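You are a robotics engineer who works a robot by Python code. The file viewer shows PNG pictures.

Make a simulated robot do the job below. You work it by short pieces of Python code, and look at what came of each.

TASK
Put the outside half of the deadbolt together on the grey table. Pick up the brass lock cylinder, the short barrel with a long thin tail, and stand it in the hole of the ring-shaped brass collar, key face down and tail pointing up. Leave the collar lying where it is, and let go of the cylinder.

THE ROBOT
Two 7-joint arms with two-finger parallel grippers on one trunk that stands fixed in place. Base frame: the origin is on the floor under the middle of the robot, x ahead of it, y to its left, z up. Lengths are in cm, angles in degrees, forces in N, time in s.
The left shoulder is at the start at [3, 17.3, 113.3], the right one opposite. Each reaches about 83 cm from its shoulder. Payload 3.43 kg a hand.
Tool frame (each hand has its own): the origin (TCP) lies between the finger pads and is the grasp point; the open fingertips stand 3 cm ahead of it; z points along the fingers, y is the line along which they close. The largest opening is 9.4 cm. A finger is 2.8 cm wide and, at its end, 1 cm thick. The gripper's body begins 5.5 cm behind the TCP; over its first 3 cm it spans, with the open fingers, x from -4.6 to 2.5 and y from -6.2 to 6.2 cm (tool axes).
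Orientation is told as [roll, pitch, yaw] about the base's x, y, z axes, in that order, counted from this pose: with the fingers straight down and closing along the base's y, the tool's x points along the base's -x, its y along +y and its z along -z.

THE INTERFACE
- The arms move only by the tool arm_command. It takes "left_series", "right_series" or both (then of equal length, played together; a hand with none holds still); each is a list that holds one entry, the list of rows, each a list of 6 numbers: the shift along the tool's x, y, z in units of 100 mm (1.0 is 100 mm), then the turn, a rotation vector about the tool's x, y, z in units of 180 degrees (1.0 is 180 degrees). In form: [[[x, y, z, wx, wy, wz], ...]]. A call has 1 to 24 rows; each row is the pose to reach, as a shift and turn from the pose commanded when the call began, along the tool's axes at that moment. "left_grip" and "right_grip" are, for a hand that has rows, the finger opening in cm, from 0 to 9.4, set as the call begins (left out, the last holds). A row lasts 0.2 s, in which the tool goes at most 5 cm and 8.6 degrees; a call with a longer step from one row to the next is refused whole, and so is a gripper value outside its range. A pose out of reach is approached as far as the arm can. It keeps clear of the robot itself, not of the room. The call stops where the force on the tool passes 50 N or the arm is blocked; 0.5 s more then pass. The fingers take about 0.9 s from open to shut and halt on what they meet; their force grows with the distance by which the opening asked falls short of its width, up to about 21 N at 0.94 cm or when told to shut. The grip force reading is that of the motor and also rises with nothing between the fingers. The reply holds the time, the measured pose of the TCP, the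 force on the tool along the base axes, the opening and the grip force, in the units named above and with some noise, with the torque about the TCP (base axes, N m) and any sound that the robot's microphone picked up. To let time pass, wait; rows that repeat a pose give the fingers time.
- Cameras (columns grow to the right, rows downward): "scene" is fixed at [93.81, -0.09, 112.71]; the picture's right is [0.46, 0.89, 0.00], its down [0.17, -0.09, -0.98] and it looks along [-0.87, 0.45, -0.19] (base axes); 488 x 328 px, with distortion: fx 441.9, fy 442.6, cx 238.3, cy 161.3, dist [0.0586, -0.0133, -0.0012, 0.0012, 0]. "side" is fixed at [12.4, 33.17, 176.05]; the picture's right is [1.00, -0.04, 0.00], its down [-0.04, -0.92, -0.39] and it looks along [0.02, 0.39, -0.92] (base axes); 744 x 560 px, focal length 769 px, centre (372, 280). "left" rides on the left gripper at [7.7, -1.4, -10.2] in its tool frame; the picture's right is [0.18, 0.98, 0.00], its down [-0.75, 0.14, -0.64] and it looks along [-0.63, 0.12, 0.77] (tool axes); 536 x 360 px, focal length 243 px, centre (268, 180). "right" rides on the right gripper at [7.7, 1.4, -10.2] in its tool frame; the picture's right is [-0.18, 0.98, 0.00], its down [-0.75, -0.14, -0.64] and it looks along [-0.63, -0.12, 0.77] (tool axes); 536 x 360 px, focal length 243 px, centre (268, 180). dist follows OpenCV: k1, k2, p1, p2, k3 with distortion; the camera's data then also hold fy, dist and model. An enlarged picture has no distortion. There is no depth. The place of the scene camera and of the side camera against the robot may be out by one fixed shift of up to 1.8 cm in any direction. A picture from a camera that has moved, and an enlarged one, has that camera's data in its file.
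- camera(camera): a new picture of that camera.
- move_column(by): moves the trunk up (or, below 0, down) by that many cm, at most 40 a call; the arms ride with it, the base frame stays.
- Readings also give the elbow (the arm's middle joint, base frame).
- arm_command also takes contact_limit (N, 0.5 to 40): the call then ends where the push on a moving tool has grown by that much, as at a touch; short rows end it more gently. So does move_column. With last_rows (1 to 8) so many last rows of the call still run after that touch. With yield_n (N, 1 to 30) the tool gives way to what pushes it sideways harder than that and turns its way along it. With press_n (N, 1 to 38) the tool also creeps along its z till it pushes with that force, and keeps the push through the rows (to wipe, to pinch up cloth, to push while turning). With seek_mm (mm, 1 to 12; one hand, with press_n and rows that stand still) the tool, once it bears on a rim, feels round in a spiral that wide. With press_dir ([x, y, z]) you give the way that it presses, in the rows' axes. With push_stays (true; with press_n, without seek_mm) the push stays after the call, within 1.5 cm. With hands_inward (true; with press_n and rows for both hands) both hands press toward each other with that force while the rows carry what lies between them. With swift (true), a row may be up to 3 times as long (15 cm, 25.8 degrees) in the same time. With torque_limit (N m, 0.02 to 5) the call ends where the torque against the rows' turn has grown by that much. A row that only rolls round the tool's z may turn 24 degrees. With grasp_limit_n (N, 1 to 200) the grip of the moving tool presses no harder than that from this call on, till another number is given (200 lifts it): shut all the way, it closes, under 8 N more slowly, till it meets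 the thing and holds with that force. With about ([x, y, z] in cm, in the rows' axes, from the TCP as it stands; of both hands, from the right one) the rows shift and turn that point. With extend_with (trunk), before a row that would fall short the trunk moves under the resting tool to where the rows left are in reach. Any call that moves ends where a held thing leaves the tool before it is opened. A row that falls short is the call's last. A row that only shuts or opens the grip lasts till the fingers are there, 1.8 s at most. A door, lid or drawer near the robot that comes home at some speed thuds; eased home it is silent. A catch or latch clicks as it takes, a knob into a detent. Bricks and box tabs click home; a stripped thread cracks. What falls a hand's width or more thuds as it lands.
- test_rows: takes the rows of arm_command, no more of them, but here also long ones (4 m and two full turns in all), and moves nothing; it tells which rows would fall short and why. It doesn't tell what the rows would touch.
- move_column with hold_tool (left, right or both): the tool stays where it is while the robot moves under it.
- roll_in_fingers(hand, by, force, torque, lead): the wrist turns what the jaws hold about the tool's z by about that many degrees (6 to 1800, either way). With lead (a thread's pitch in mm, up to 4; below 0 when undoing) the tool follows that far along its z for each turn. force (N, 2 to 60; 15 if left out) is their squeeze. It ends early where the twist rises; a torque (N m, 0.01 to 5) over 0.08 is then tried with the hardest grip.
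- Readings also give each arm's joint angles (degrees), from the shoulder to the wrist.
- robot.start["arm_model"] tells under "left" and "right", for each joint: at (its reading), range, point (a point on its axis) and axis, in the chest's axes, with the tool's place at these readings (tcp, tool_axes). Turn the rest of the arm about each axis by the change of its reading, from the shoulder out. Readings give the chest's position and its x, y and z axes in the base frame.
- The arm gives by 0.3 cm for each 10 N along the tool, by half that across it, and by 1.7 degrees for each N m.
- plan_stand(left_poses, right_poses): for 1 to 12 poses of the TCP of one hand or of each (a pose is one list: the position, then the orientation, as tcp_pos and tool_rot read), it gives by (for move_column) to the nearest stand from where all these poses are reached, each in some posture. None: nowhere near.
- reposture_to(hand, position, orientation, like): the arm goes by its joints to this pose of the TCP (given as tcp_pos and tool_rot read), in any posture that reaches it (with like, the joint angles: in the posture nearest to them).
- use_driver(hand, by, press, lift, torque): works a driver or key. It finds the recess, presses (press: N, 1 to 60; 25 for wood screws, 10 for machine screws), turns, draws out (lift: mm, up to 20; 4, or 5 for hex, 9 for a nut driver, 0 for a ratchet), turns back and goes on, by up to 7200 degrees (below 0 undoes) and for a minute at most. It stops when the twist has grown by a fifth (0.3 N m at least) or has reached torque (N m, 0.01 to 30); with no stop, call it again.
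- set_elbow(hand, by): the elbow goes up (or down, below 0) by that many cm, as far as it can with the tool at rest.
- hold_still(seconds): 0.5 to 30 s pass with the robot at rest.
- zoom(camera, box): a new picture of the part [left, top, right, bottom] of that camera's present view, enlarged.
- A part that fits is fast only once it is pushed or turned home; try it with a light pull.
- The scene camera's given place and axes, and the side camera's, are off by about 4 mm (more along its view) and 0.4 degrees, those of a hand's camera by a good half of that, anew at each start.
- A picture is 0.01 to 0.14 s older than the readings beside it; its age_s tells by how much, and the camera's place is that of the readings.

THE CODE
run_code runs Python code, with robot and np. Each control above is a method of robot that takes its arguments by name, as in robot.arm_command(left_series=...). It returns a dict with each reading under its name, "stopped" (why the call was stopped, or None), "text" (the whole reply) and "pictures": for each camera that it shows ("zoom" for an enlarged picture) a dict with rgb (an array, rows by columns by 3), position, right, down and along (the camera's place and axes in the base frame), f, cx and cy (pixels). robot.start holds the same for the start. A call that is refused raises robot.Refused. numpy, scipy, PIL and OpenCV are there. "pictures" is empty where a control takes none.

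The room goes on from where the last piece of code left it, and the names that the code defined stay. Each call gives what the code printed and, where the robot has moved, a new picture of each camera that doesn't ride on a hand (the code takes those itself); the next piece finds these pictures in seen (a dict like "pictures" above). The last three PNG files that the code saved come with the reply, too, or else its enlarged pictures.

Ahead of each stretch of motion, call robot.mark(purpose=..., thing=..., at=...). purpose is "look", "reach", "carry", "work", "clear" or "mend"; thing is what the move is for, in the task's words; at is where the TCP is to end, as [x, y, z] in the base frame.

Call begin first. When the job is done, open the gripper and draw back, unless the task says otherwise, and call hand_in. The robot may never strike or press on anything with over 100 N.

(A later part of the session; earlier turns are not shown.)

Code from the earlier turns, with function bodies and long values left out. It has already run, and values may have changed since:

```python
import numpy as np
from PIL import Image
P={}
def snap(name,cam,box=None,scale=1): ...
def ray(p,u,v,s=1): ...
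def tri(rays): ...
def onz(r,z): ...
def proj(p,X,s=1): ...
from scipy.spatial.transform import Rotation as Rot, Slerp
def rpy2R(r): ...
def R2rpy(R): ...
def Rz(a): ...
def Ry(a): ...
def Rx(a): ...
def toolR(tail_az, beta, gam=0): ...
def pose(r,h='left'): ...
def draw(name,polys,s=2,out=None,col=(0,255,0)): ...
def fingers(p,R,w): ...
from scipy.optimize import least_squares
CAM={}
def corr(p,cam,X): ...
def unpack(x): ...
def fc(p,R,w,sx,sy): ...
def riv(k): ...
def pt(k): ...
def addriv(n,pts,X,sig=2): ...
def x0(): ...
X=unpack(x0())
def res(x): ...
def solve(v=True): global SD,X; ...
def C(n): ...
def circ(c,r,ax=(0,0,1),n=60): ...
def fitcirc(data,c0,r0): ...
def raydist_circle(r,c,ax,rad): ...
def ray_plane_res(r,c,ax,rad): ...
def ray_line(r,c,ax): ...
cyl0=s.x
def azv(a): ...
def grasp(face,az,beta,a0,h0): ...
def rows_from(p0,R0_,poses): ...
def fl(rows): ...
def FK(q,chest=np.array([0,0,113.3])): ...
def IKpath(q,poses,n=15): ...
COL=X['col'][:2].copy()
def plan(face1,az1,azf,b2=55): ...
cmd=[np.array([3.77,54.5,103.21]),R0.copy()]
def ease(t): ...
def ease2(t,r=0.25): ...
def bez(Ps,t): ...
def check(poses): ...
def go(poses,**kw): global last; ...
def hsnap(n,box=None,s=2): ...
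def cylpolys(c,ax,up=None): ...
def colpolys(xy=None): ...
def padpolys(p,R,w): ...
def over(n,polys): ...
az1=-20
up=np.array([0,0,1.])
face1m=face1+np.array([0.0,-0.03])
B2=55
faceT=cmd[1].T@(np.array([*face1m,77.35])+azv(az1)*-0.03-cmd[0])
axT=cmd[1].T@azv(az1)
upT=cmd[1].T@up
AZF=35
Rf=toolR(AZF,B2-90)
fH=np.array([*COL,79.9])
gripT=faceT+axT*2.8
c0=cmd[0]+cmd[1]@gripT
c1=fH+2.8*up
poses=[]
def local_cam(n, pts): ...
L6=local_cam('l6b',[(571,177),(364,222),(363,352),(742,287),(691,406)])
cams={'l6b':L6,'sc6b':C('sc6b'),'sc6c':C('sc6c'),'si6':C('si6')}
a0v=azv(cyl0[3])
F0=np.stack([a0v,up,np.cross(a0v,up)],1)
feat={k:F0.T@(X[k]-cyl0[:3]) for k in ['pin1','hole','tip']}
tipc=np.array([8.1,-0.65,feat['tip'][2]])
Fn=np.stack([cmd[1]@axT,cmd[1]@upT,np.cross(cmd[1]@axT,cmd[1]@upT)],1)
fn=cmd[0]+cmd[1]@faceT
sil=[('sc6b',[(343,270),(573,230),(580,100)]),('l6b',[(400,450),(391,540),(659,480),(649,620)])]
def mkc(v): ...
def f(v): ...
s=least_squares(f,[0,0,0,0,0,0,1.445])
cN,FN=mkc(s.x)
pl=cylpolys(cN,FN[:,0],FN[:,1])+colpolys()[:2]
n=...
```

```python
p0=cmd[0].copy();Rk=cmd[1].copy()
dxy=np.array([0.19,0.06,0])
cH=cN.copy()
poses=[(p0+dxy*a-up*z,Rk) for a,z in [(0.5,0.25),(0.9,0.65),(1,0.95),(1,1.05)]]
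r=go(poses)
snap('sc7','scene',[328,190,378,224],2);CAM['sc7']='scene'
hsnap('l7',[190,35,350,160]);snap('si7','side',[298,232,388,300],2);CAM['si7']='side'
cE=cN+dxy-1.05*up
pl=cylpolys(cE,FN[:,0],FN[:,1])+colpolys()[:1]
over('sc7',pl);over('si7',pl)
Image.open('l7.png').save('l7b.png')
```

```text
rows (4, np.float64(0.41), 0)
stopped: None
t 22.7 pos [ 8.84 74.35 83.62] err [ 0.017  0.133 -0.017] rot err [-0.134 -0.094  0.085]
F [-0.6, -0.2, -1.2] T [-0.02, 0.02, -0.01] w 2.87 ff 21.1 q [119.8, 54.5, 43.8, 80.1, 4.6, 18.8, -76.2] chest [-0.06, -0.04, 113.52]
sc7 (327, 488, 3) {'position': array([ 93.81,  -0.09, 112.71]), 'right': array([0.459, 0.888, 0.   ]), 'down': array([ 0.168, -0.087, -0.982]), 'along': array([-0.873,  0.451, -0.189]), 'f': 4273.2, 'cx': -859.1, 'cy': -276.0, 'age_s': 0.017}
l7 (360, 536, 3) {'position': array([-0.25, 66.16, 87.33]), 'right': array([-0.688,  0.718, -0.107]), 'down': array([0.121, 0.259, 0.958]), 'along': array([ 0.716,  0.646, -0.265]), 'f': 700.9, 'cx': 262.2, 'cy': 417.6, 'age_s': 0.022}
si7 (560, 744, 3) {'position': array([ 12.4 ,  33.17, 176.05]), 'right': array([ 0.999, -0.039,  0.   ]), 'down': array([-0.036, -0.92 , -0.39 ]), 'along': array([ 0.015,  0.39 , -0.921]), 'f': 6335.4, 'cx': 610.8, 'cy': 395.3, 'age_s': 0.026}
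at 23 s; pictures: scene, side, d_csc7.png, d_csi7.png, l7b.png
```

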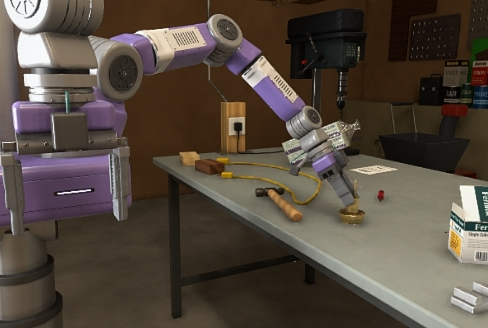

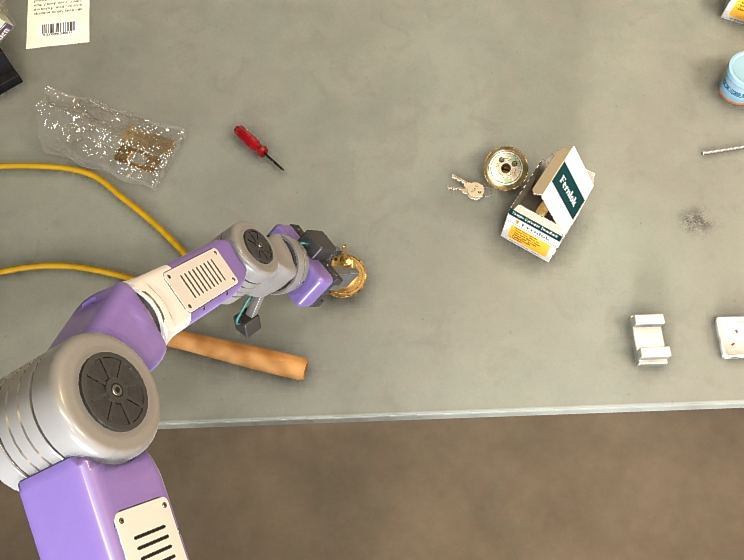

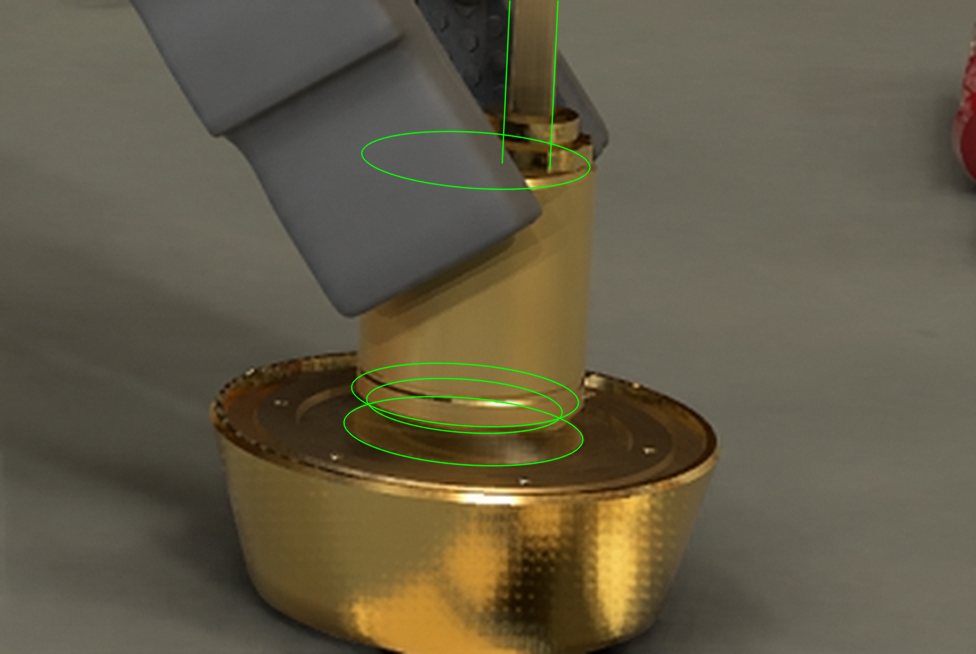

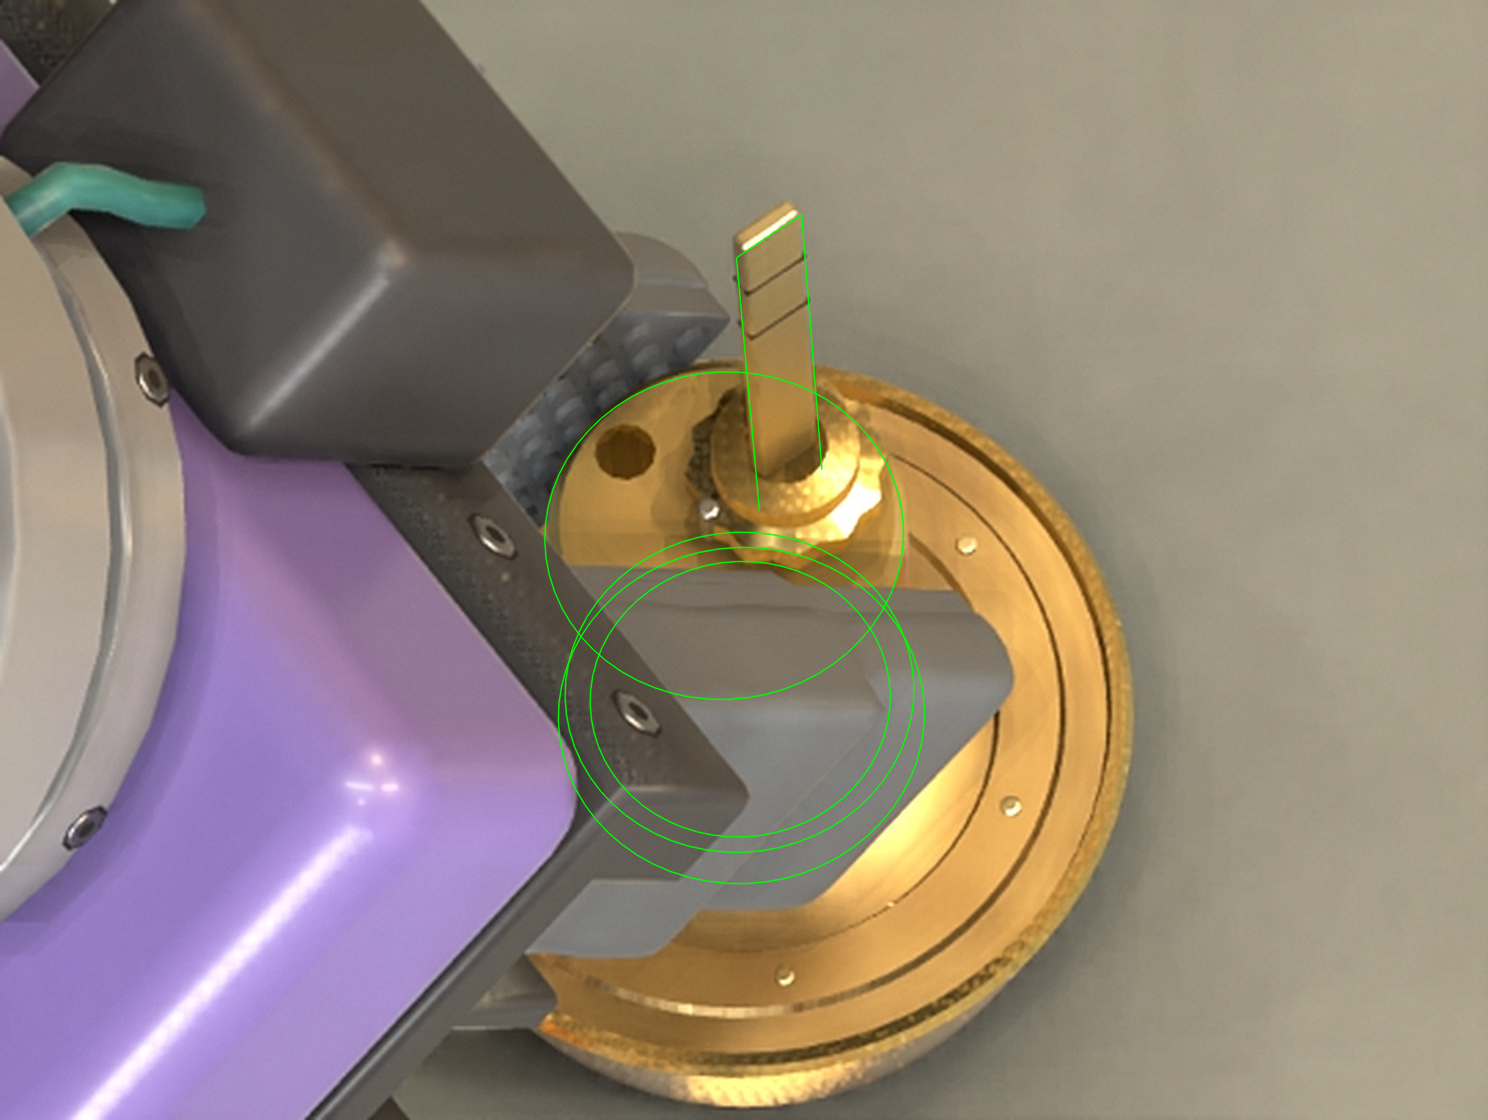

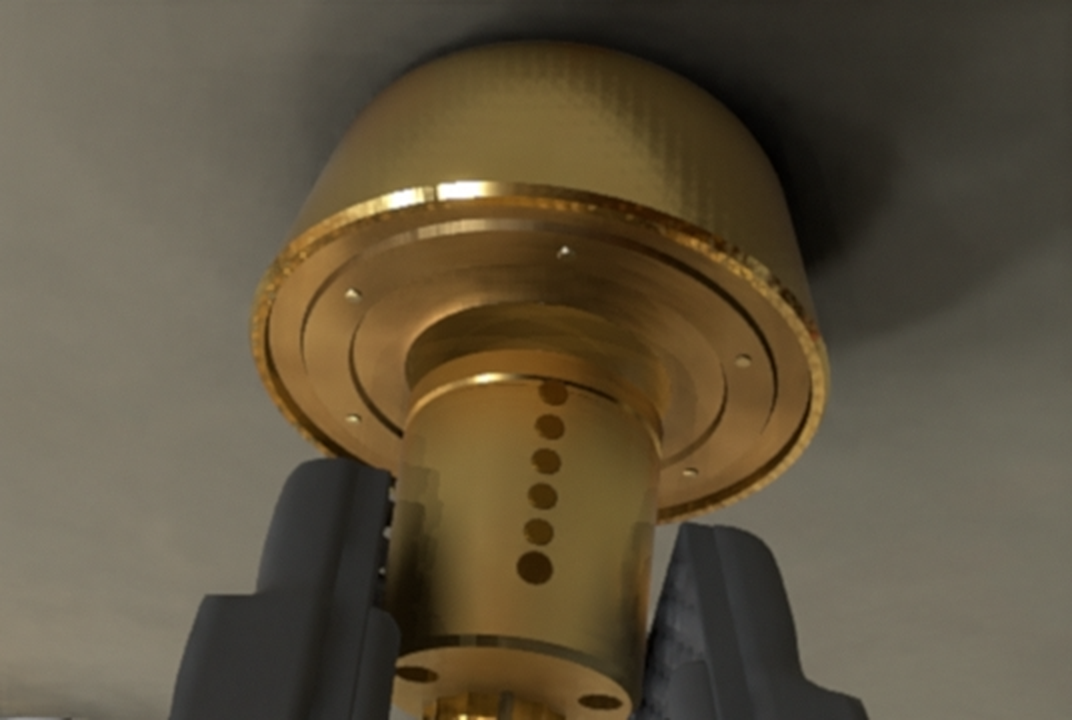

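```python
p0=cmd[0].copy()
dxy=np.array([-0.03,-0.055,0])
poses=[(p0+dxy*a-up*z,Rk) for a,z in [(0.8,0.12),(1,0.3),(1,0.52),(1,0.8),(1,1.1),(1,1.38),(1,1.6),(1,1.72)]]
robot.mark(purpose='carry',thing='brass lock cylinder, into the hole of the collar',at=[float(v) for v in poses[-1][0]])
r=go(poses,contact_limit=5)
snap('sc8','scene',[328,190,378,224],2);CAM['sc8']='scene'
hsnap('l8',[190,55,350,180]);snap('si8','side',[298,232,388,300],2);CAM['si8']='side'
over('si8',colpolys()[1:2]);Image.open('l8.png').save('l8b.png');Image.open('sc8.png').save('sc8b.png')
```

```text
rows (8, np.float64(0.3), 0)
stopped: None
t 24.6 pos [ 8.91 74.26 81.8 ] err [ 0.117  0.098 -0.117] rot err [-0.067 -0.047  0.143]
F [-0.2, 0.7, -0.9] T [-0.01, 0.01, 0.0] w 2.87 ff 21.0 q [119.1, 56.9, 43.5, 78.9, 4.0, 17.9, -77.0] chest [-0.07, -0.06, 113.52]
sc8 (327, 488, 3) {'position': array([ 93.81,  -0.09, 112.71]), 'right': array([0.459, 0.888, 0.   ]), 'down': array([ 0.168, -0.087, -0.982]), 'along': array([-0.873,  0.451, -0.189]), 'f': 4273.2, 'cx': -859.1, 'cy': -276.0, 'age_s': 0.018}
l8 (360, 536, 3) {'position': array([-0.1 , 66.1 , 85.72]), 'right': array([-0.688,  0.717, -0.108]), 'down': array([0.119, 0.258, 0.959]), 'along': array([ 0.716,  0.647, -0.263]), 'f': 700.9, 'cx': 262.2, 'cy': 360.0, 'age_s': 0.023}
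si8 (560, 744, 3) {'position': array([ 12.4 ,  33.17, 176.05]), 'right': array([ 0.999, -0.039,  0.   ]), 'down': array([-0.036, -0.92 , -0.39 ]), 'along': array([ 0.015,  0.39 , -0.921]), 'f': 6335.4, 'cx': 610.8, 'cy': 395.3, 'age_s': 0.027}
at 25 s; pictures: scene, side, d_csi8.png, l8b.png, sc8b.png
```

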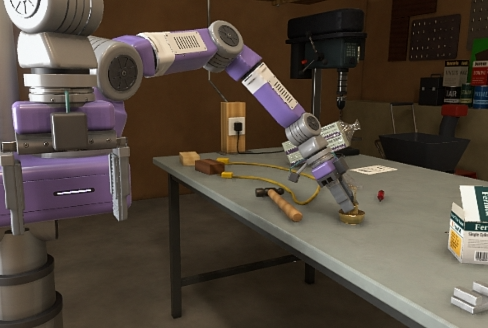

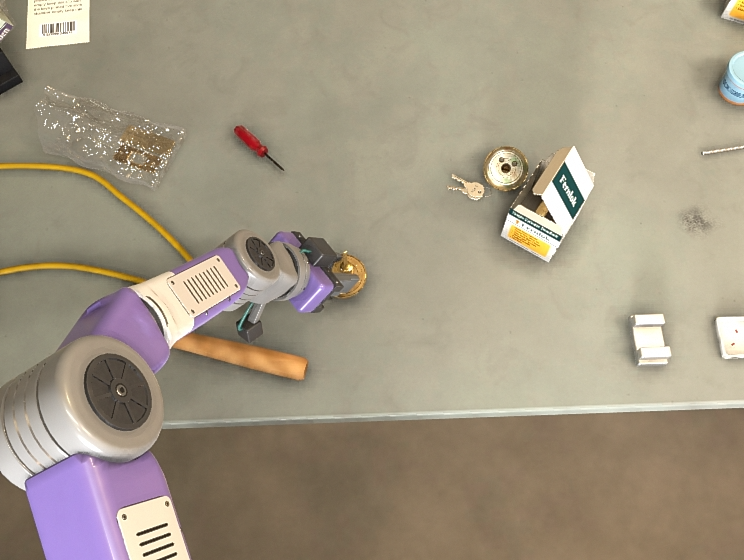

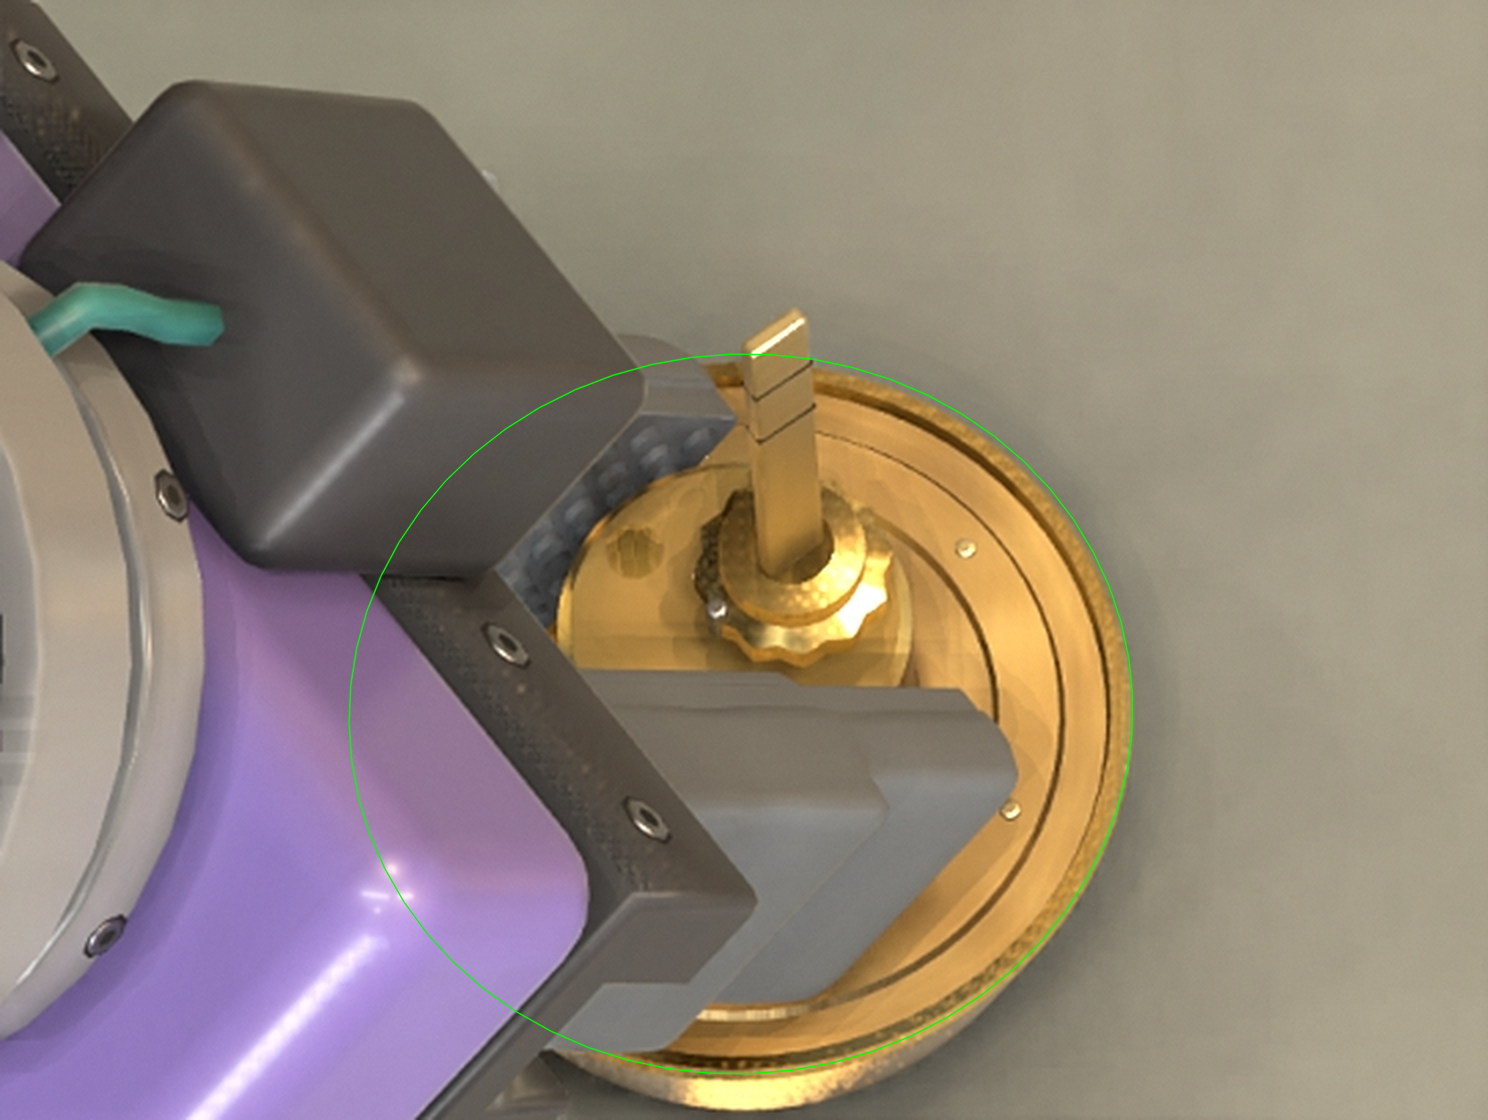

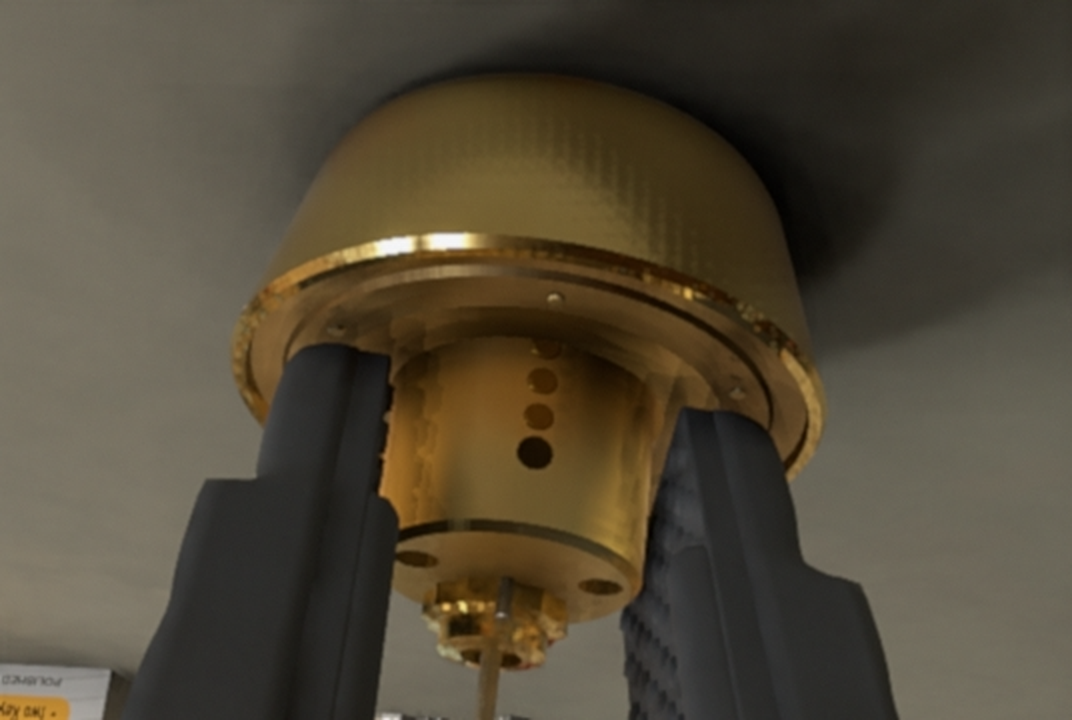

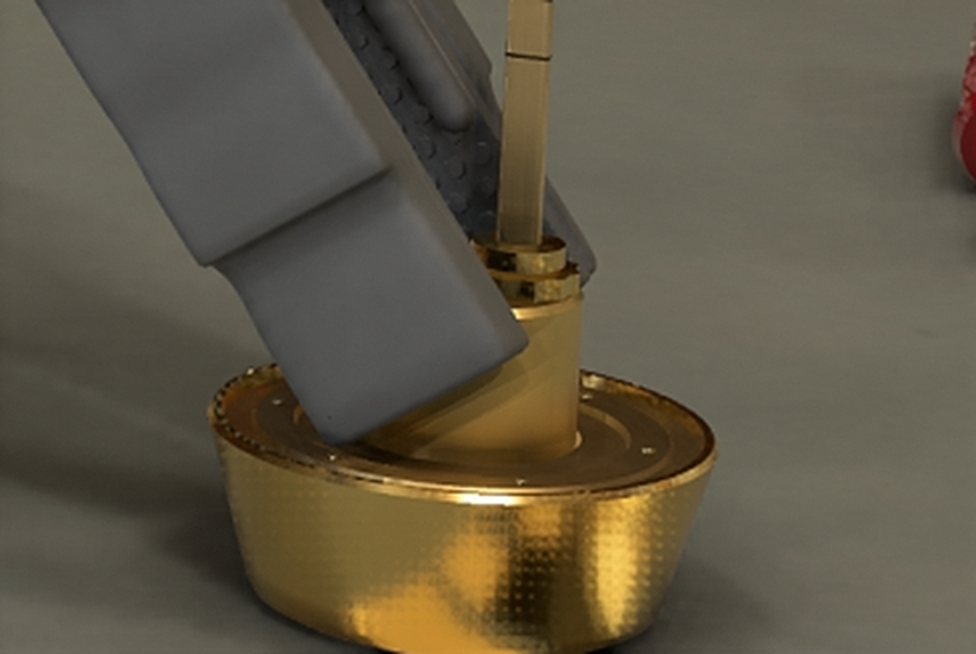

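```python
pend=cmd[0]-9*Rk[:,2]+3*up
robot.mark(purpose='clear',thing='brass lock cylinder',at=[float(v) for v in pend])
r=go([(cmd[0].copy(),Rk)],left_grip=4.2)
print(r['text'][-300:])
snap('sc9','scene',[328,190,378,224],2);CAM['sc9']='scene'
hsnap('l9',[190,55,350,180])
```

```text
rows (1, 0, 0)
stopped: None
t 25.6 pos [ 8.91 74.27 81.81] err [ 0.117  0.108 -0.107] rot err [-0.067 -0.047  0.143]
F [0.0, 0.2, 0.2] T [-0.01, -0.02, 0.01] w 4.17 ff 0.1 q [119.1, 56.9, 43.5, 78.9, 4.0, 17.9, -77.0] chest [-0.07, -0.07, 113.52]
t angles: [-42.5, 47.6, -16.3, 97.9, -7.3, 46.3, 35.8]
right_elbow: [22.8, -8.06, 137.51]
left joints allow a turn about the tool's z of: [140.0, -290.0]
trunk travel left (down, up): [-25.0, 16.0]
chest position: [-0.07, -0.07, 113.52]
chest axes: [[1.0, 0.0, 0.0], [0.0, 1.0, 0.0], [0.0, 0.0, 1.0]]
sc9 (327, 488, 3) {'position': array([ 93.81,  -0.09, 112.71]), 'right': array([0.459, 0.888, 0.   ]), 'down': array([ 0.168, -0.087, -0.982]), 'along': array([-0.873,  0.451, -0.189]), 'f': 4273.2, 'cx': -859.1, 'cy': -276.0, 'age_s': 0.019}
l9 (360, 536, 3) {'position': array([-0.1 , 66.1 , 85.73]), 'right': array([-0.688,  0.717, -0.108]), 'down': array([0.119, 0.258, 0.959]), 'along': array([ 0.716,  0.647, -0.263]), 'f': 700.9, 'cx': 262.2, 'cy': 360.0, 'age_s': 0.024}
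at 26 s; pictures: scene, side, sc9.png, l9.png
```

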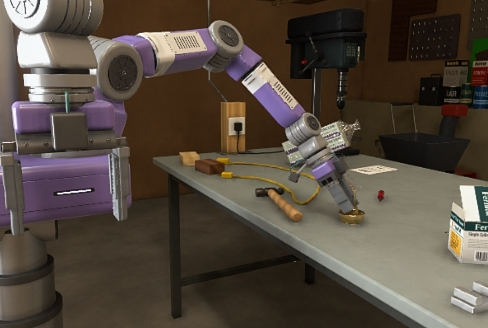

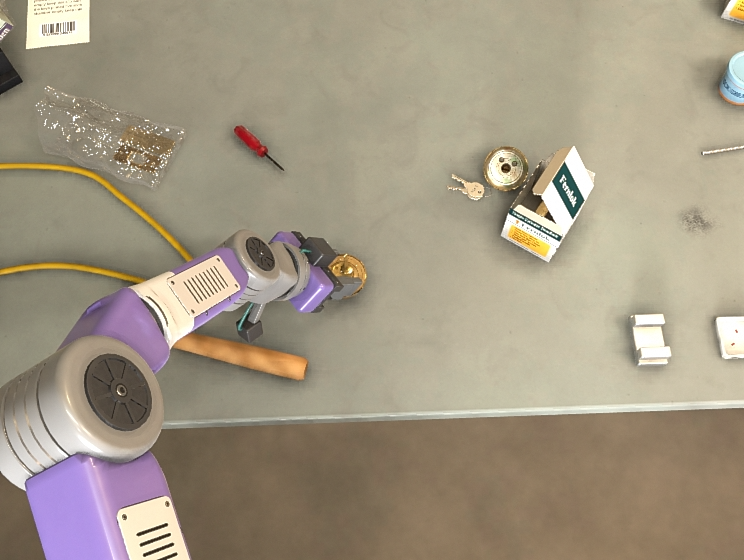

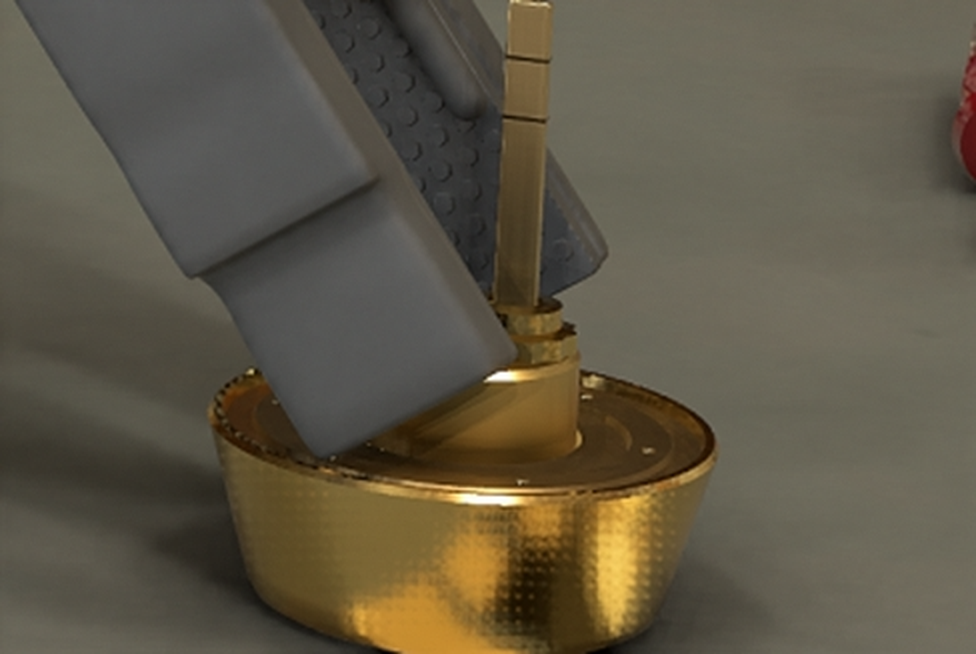

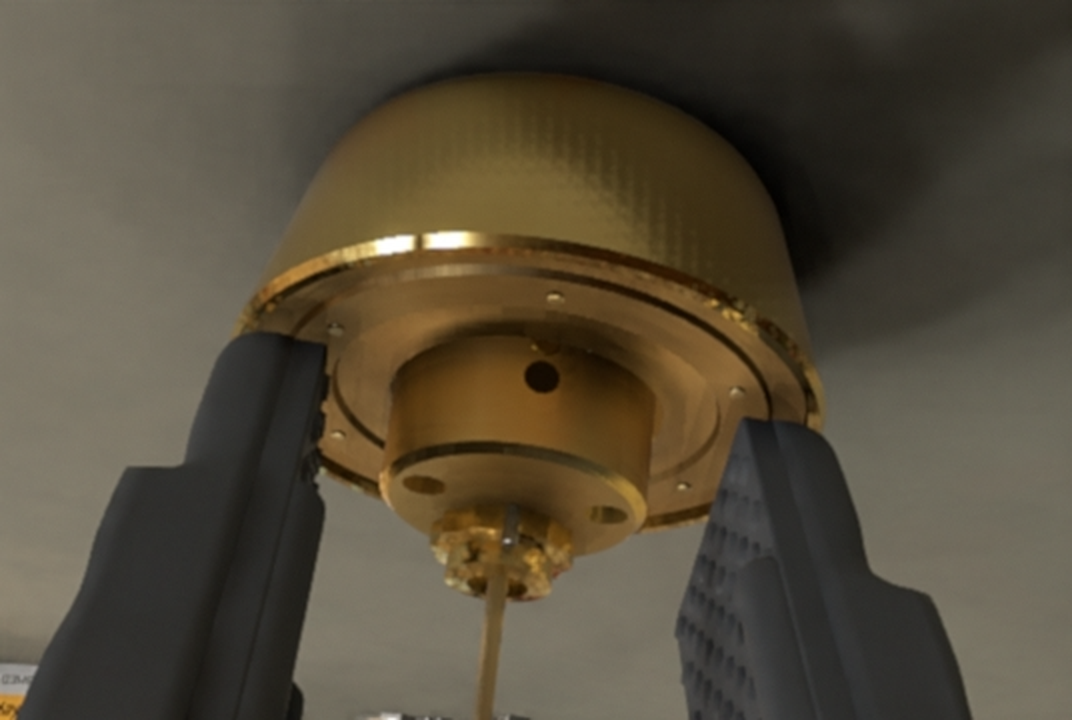

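```python
p0=cmd[0].copy()
n=8
poses=[(bez([p0,p0-5*Rk[:,2],pend],float(ease2(i/n,0.25))),Rk) for i in range(1,n+1)]
print(robot.test_rows(left_series=fl(rows_from(*cmd,poses)))['text'])
r=go(poses,left_grip=9.4)
snap('sc10','scene',[320,183,385,229],2);CAM['sc10']='scene'
snap('si10','side',[298,237,388,305],2);CAM['si10']='side'
pl=cylpolys(np.array([*COL,76.1]),up,FN[:,1])[2:]+colpolys()[1:2]
over('sc10',pl);over('si10',pl)
```

```text
every row is in reach
rows (8, np.float64(2.08), 0)
stopped: None
t 27.6 pos [ 4.55 71.4  92.3 ] err [-0.015  0.198  0.01 ] rot err [ 0.249 -0.07   0.015]
F [0.2, 0.6, -1.0] T [-0.01, 0.02, -0.01] w 9.39 ff 0.0 q [130.0, 38.3, 43.9, 92.2, 23.7, 24.9, -90.3] chest [-0.11, 0.05, 113.15]
sc10 (327, 488, 3) {'position': array([ 93.81,  -0.09, 112.71]), 'right': array([0.459, 0.888, 0.   ]), 'down': array([ 0.168, -0.087, -0.982]), 'along': array([-0.873,  0.451, -0.189]), 'f': 3157.2, 'cx': -567.2, 'cy': -154.2, 'age_s': 0.021}
si10 (560, 744, 3) {'position': array([ 12.4 ,  33.17, 176.05]), 'right': array([ 0.999, -0.039,  0.   ]), 'down': array([-0.036, -0.92 , -0.39 ]), 'along': array([ 0.015,  0.39 , -0.921]), 'f': 6335.4, 'cx': 610.8, 'cy': 354.1, 'age_s': 0.03}
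at 28 s; pictures: scene, side, si10.png, d_csc10.png, d_csi10.png
```

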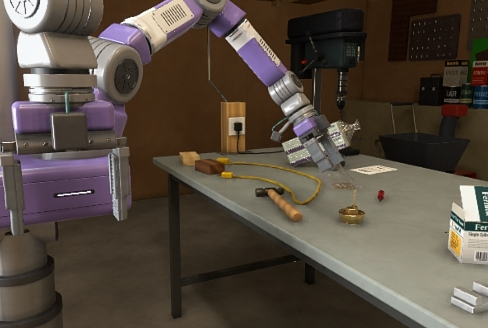

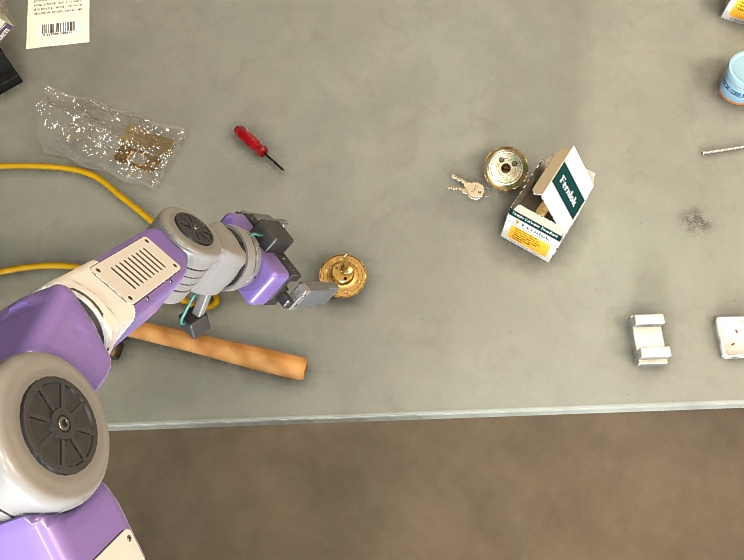

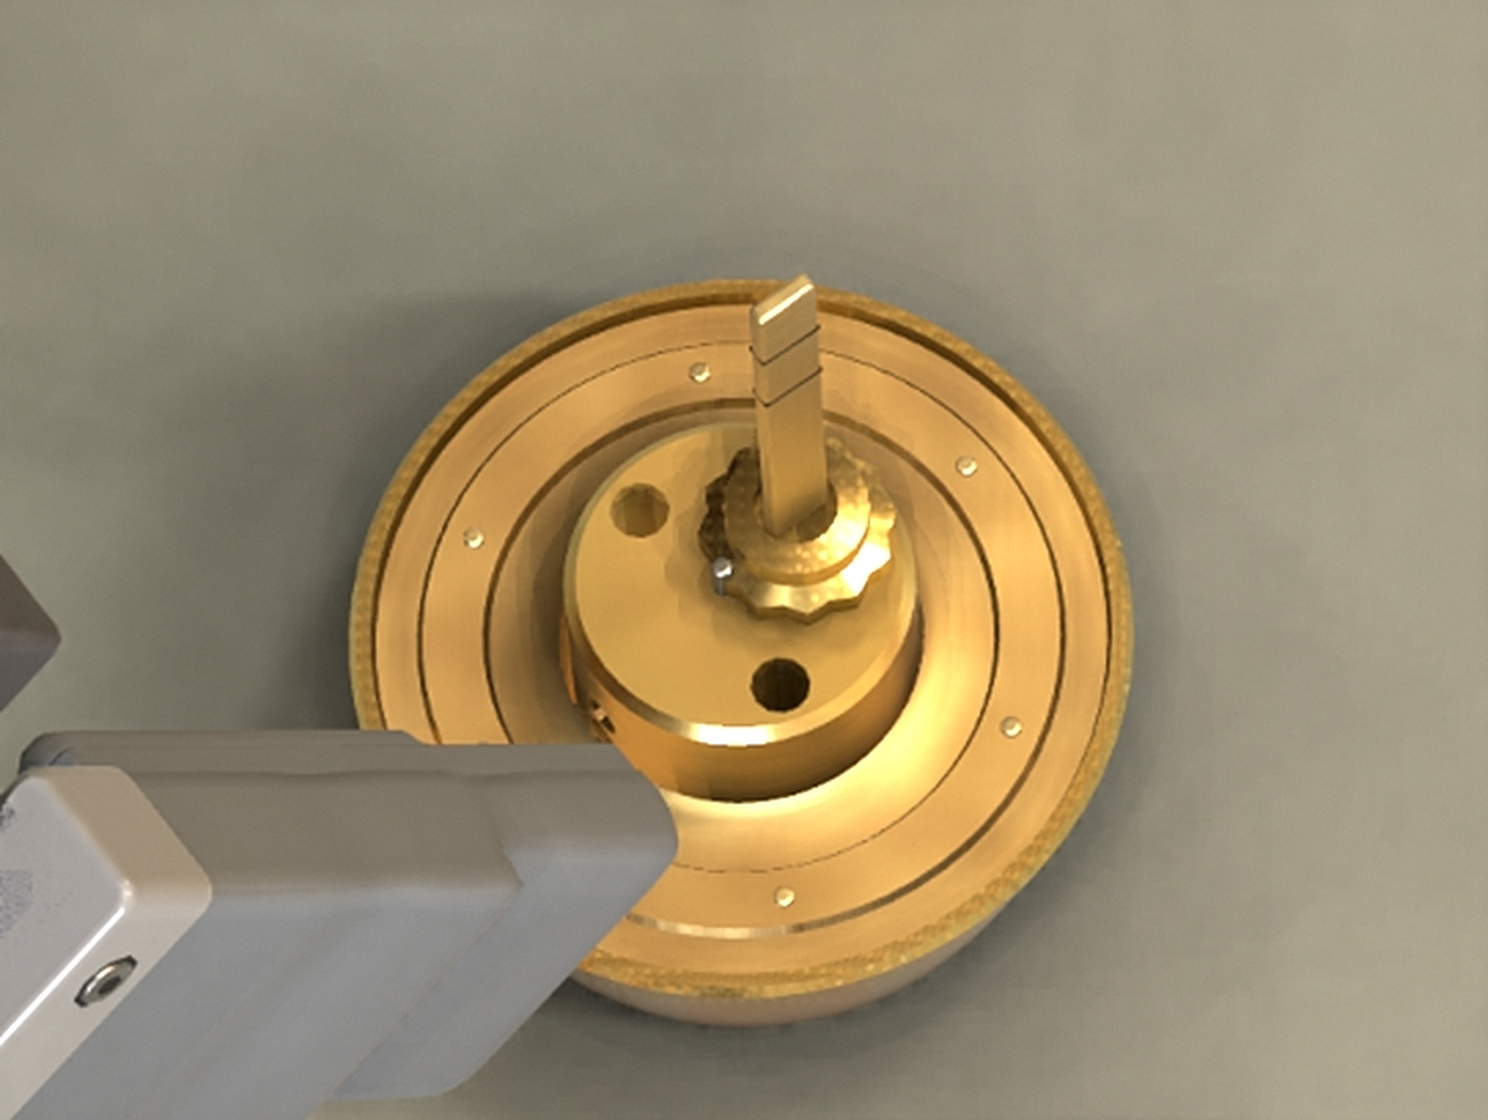

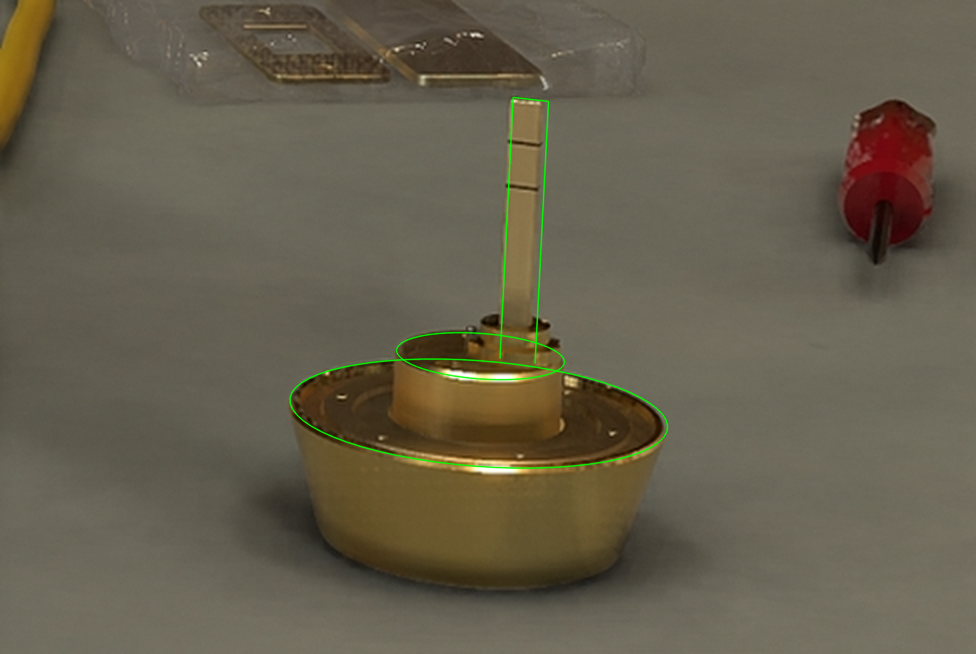

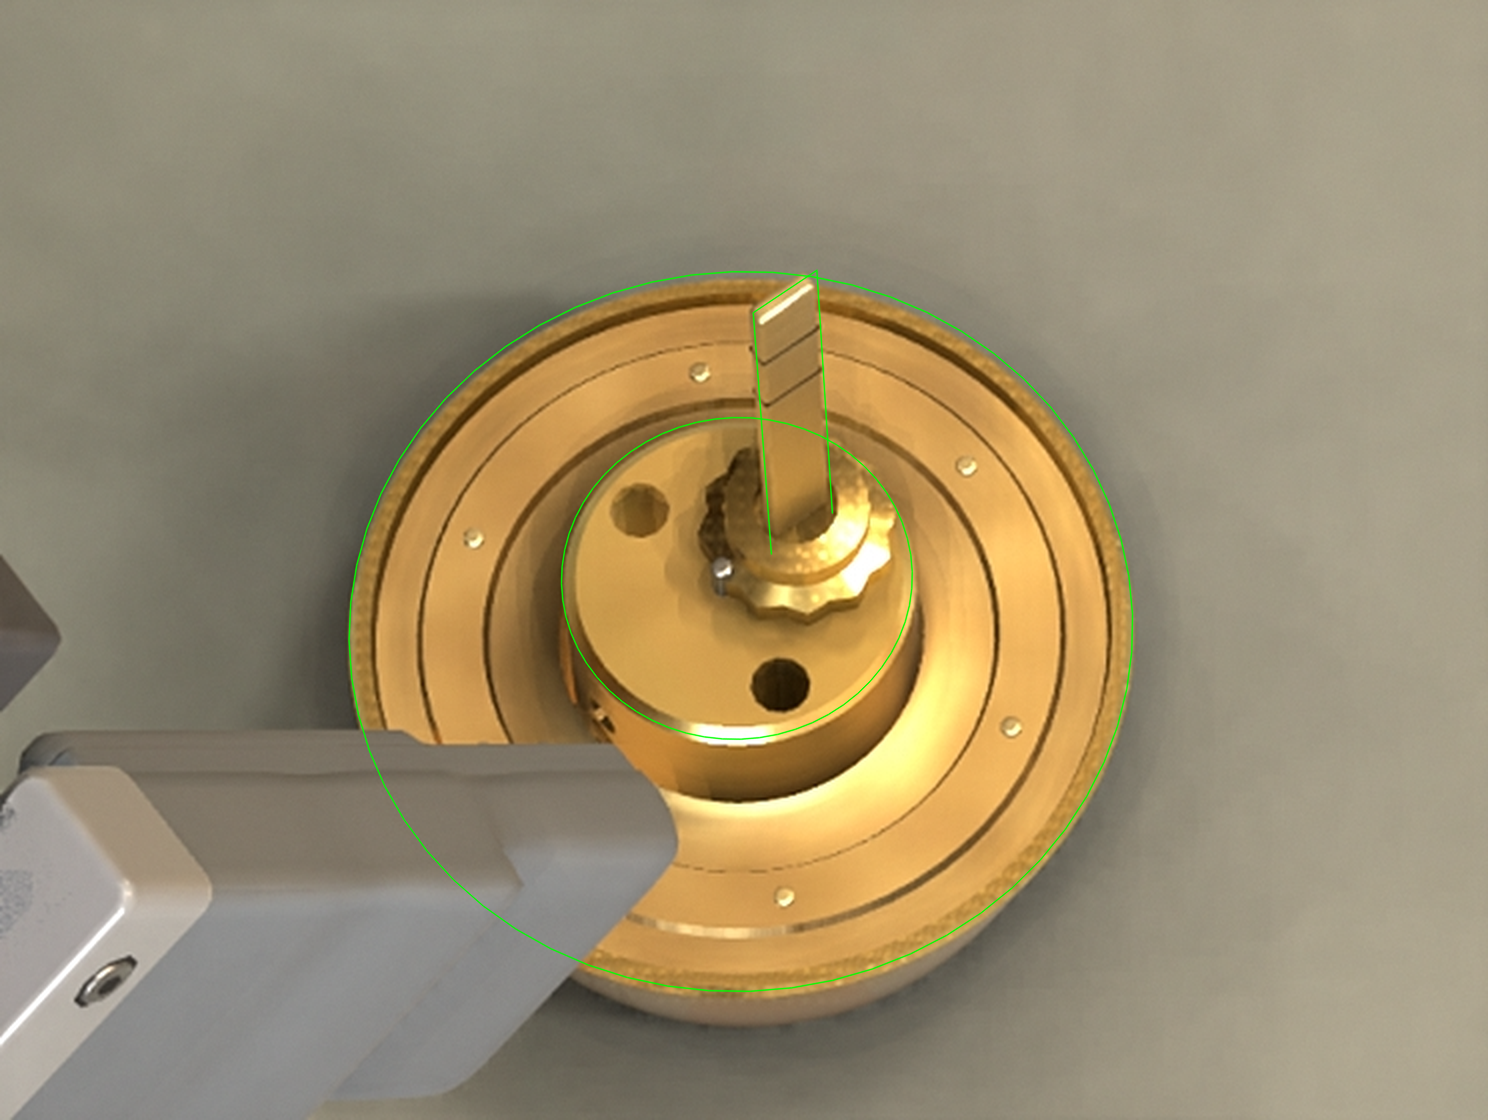

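Request:
hand_in()

```text
Handed in.
```

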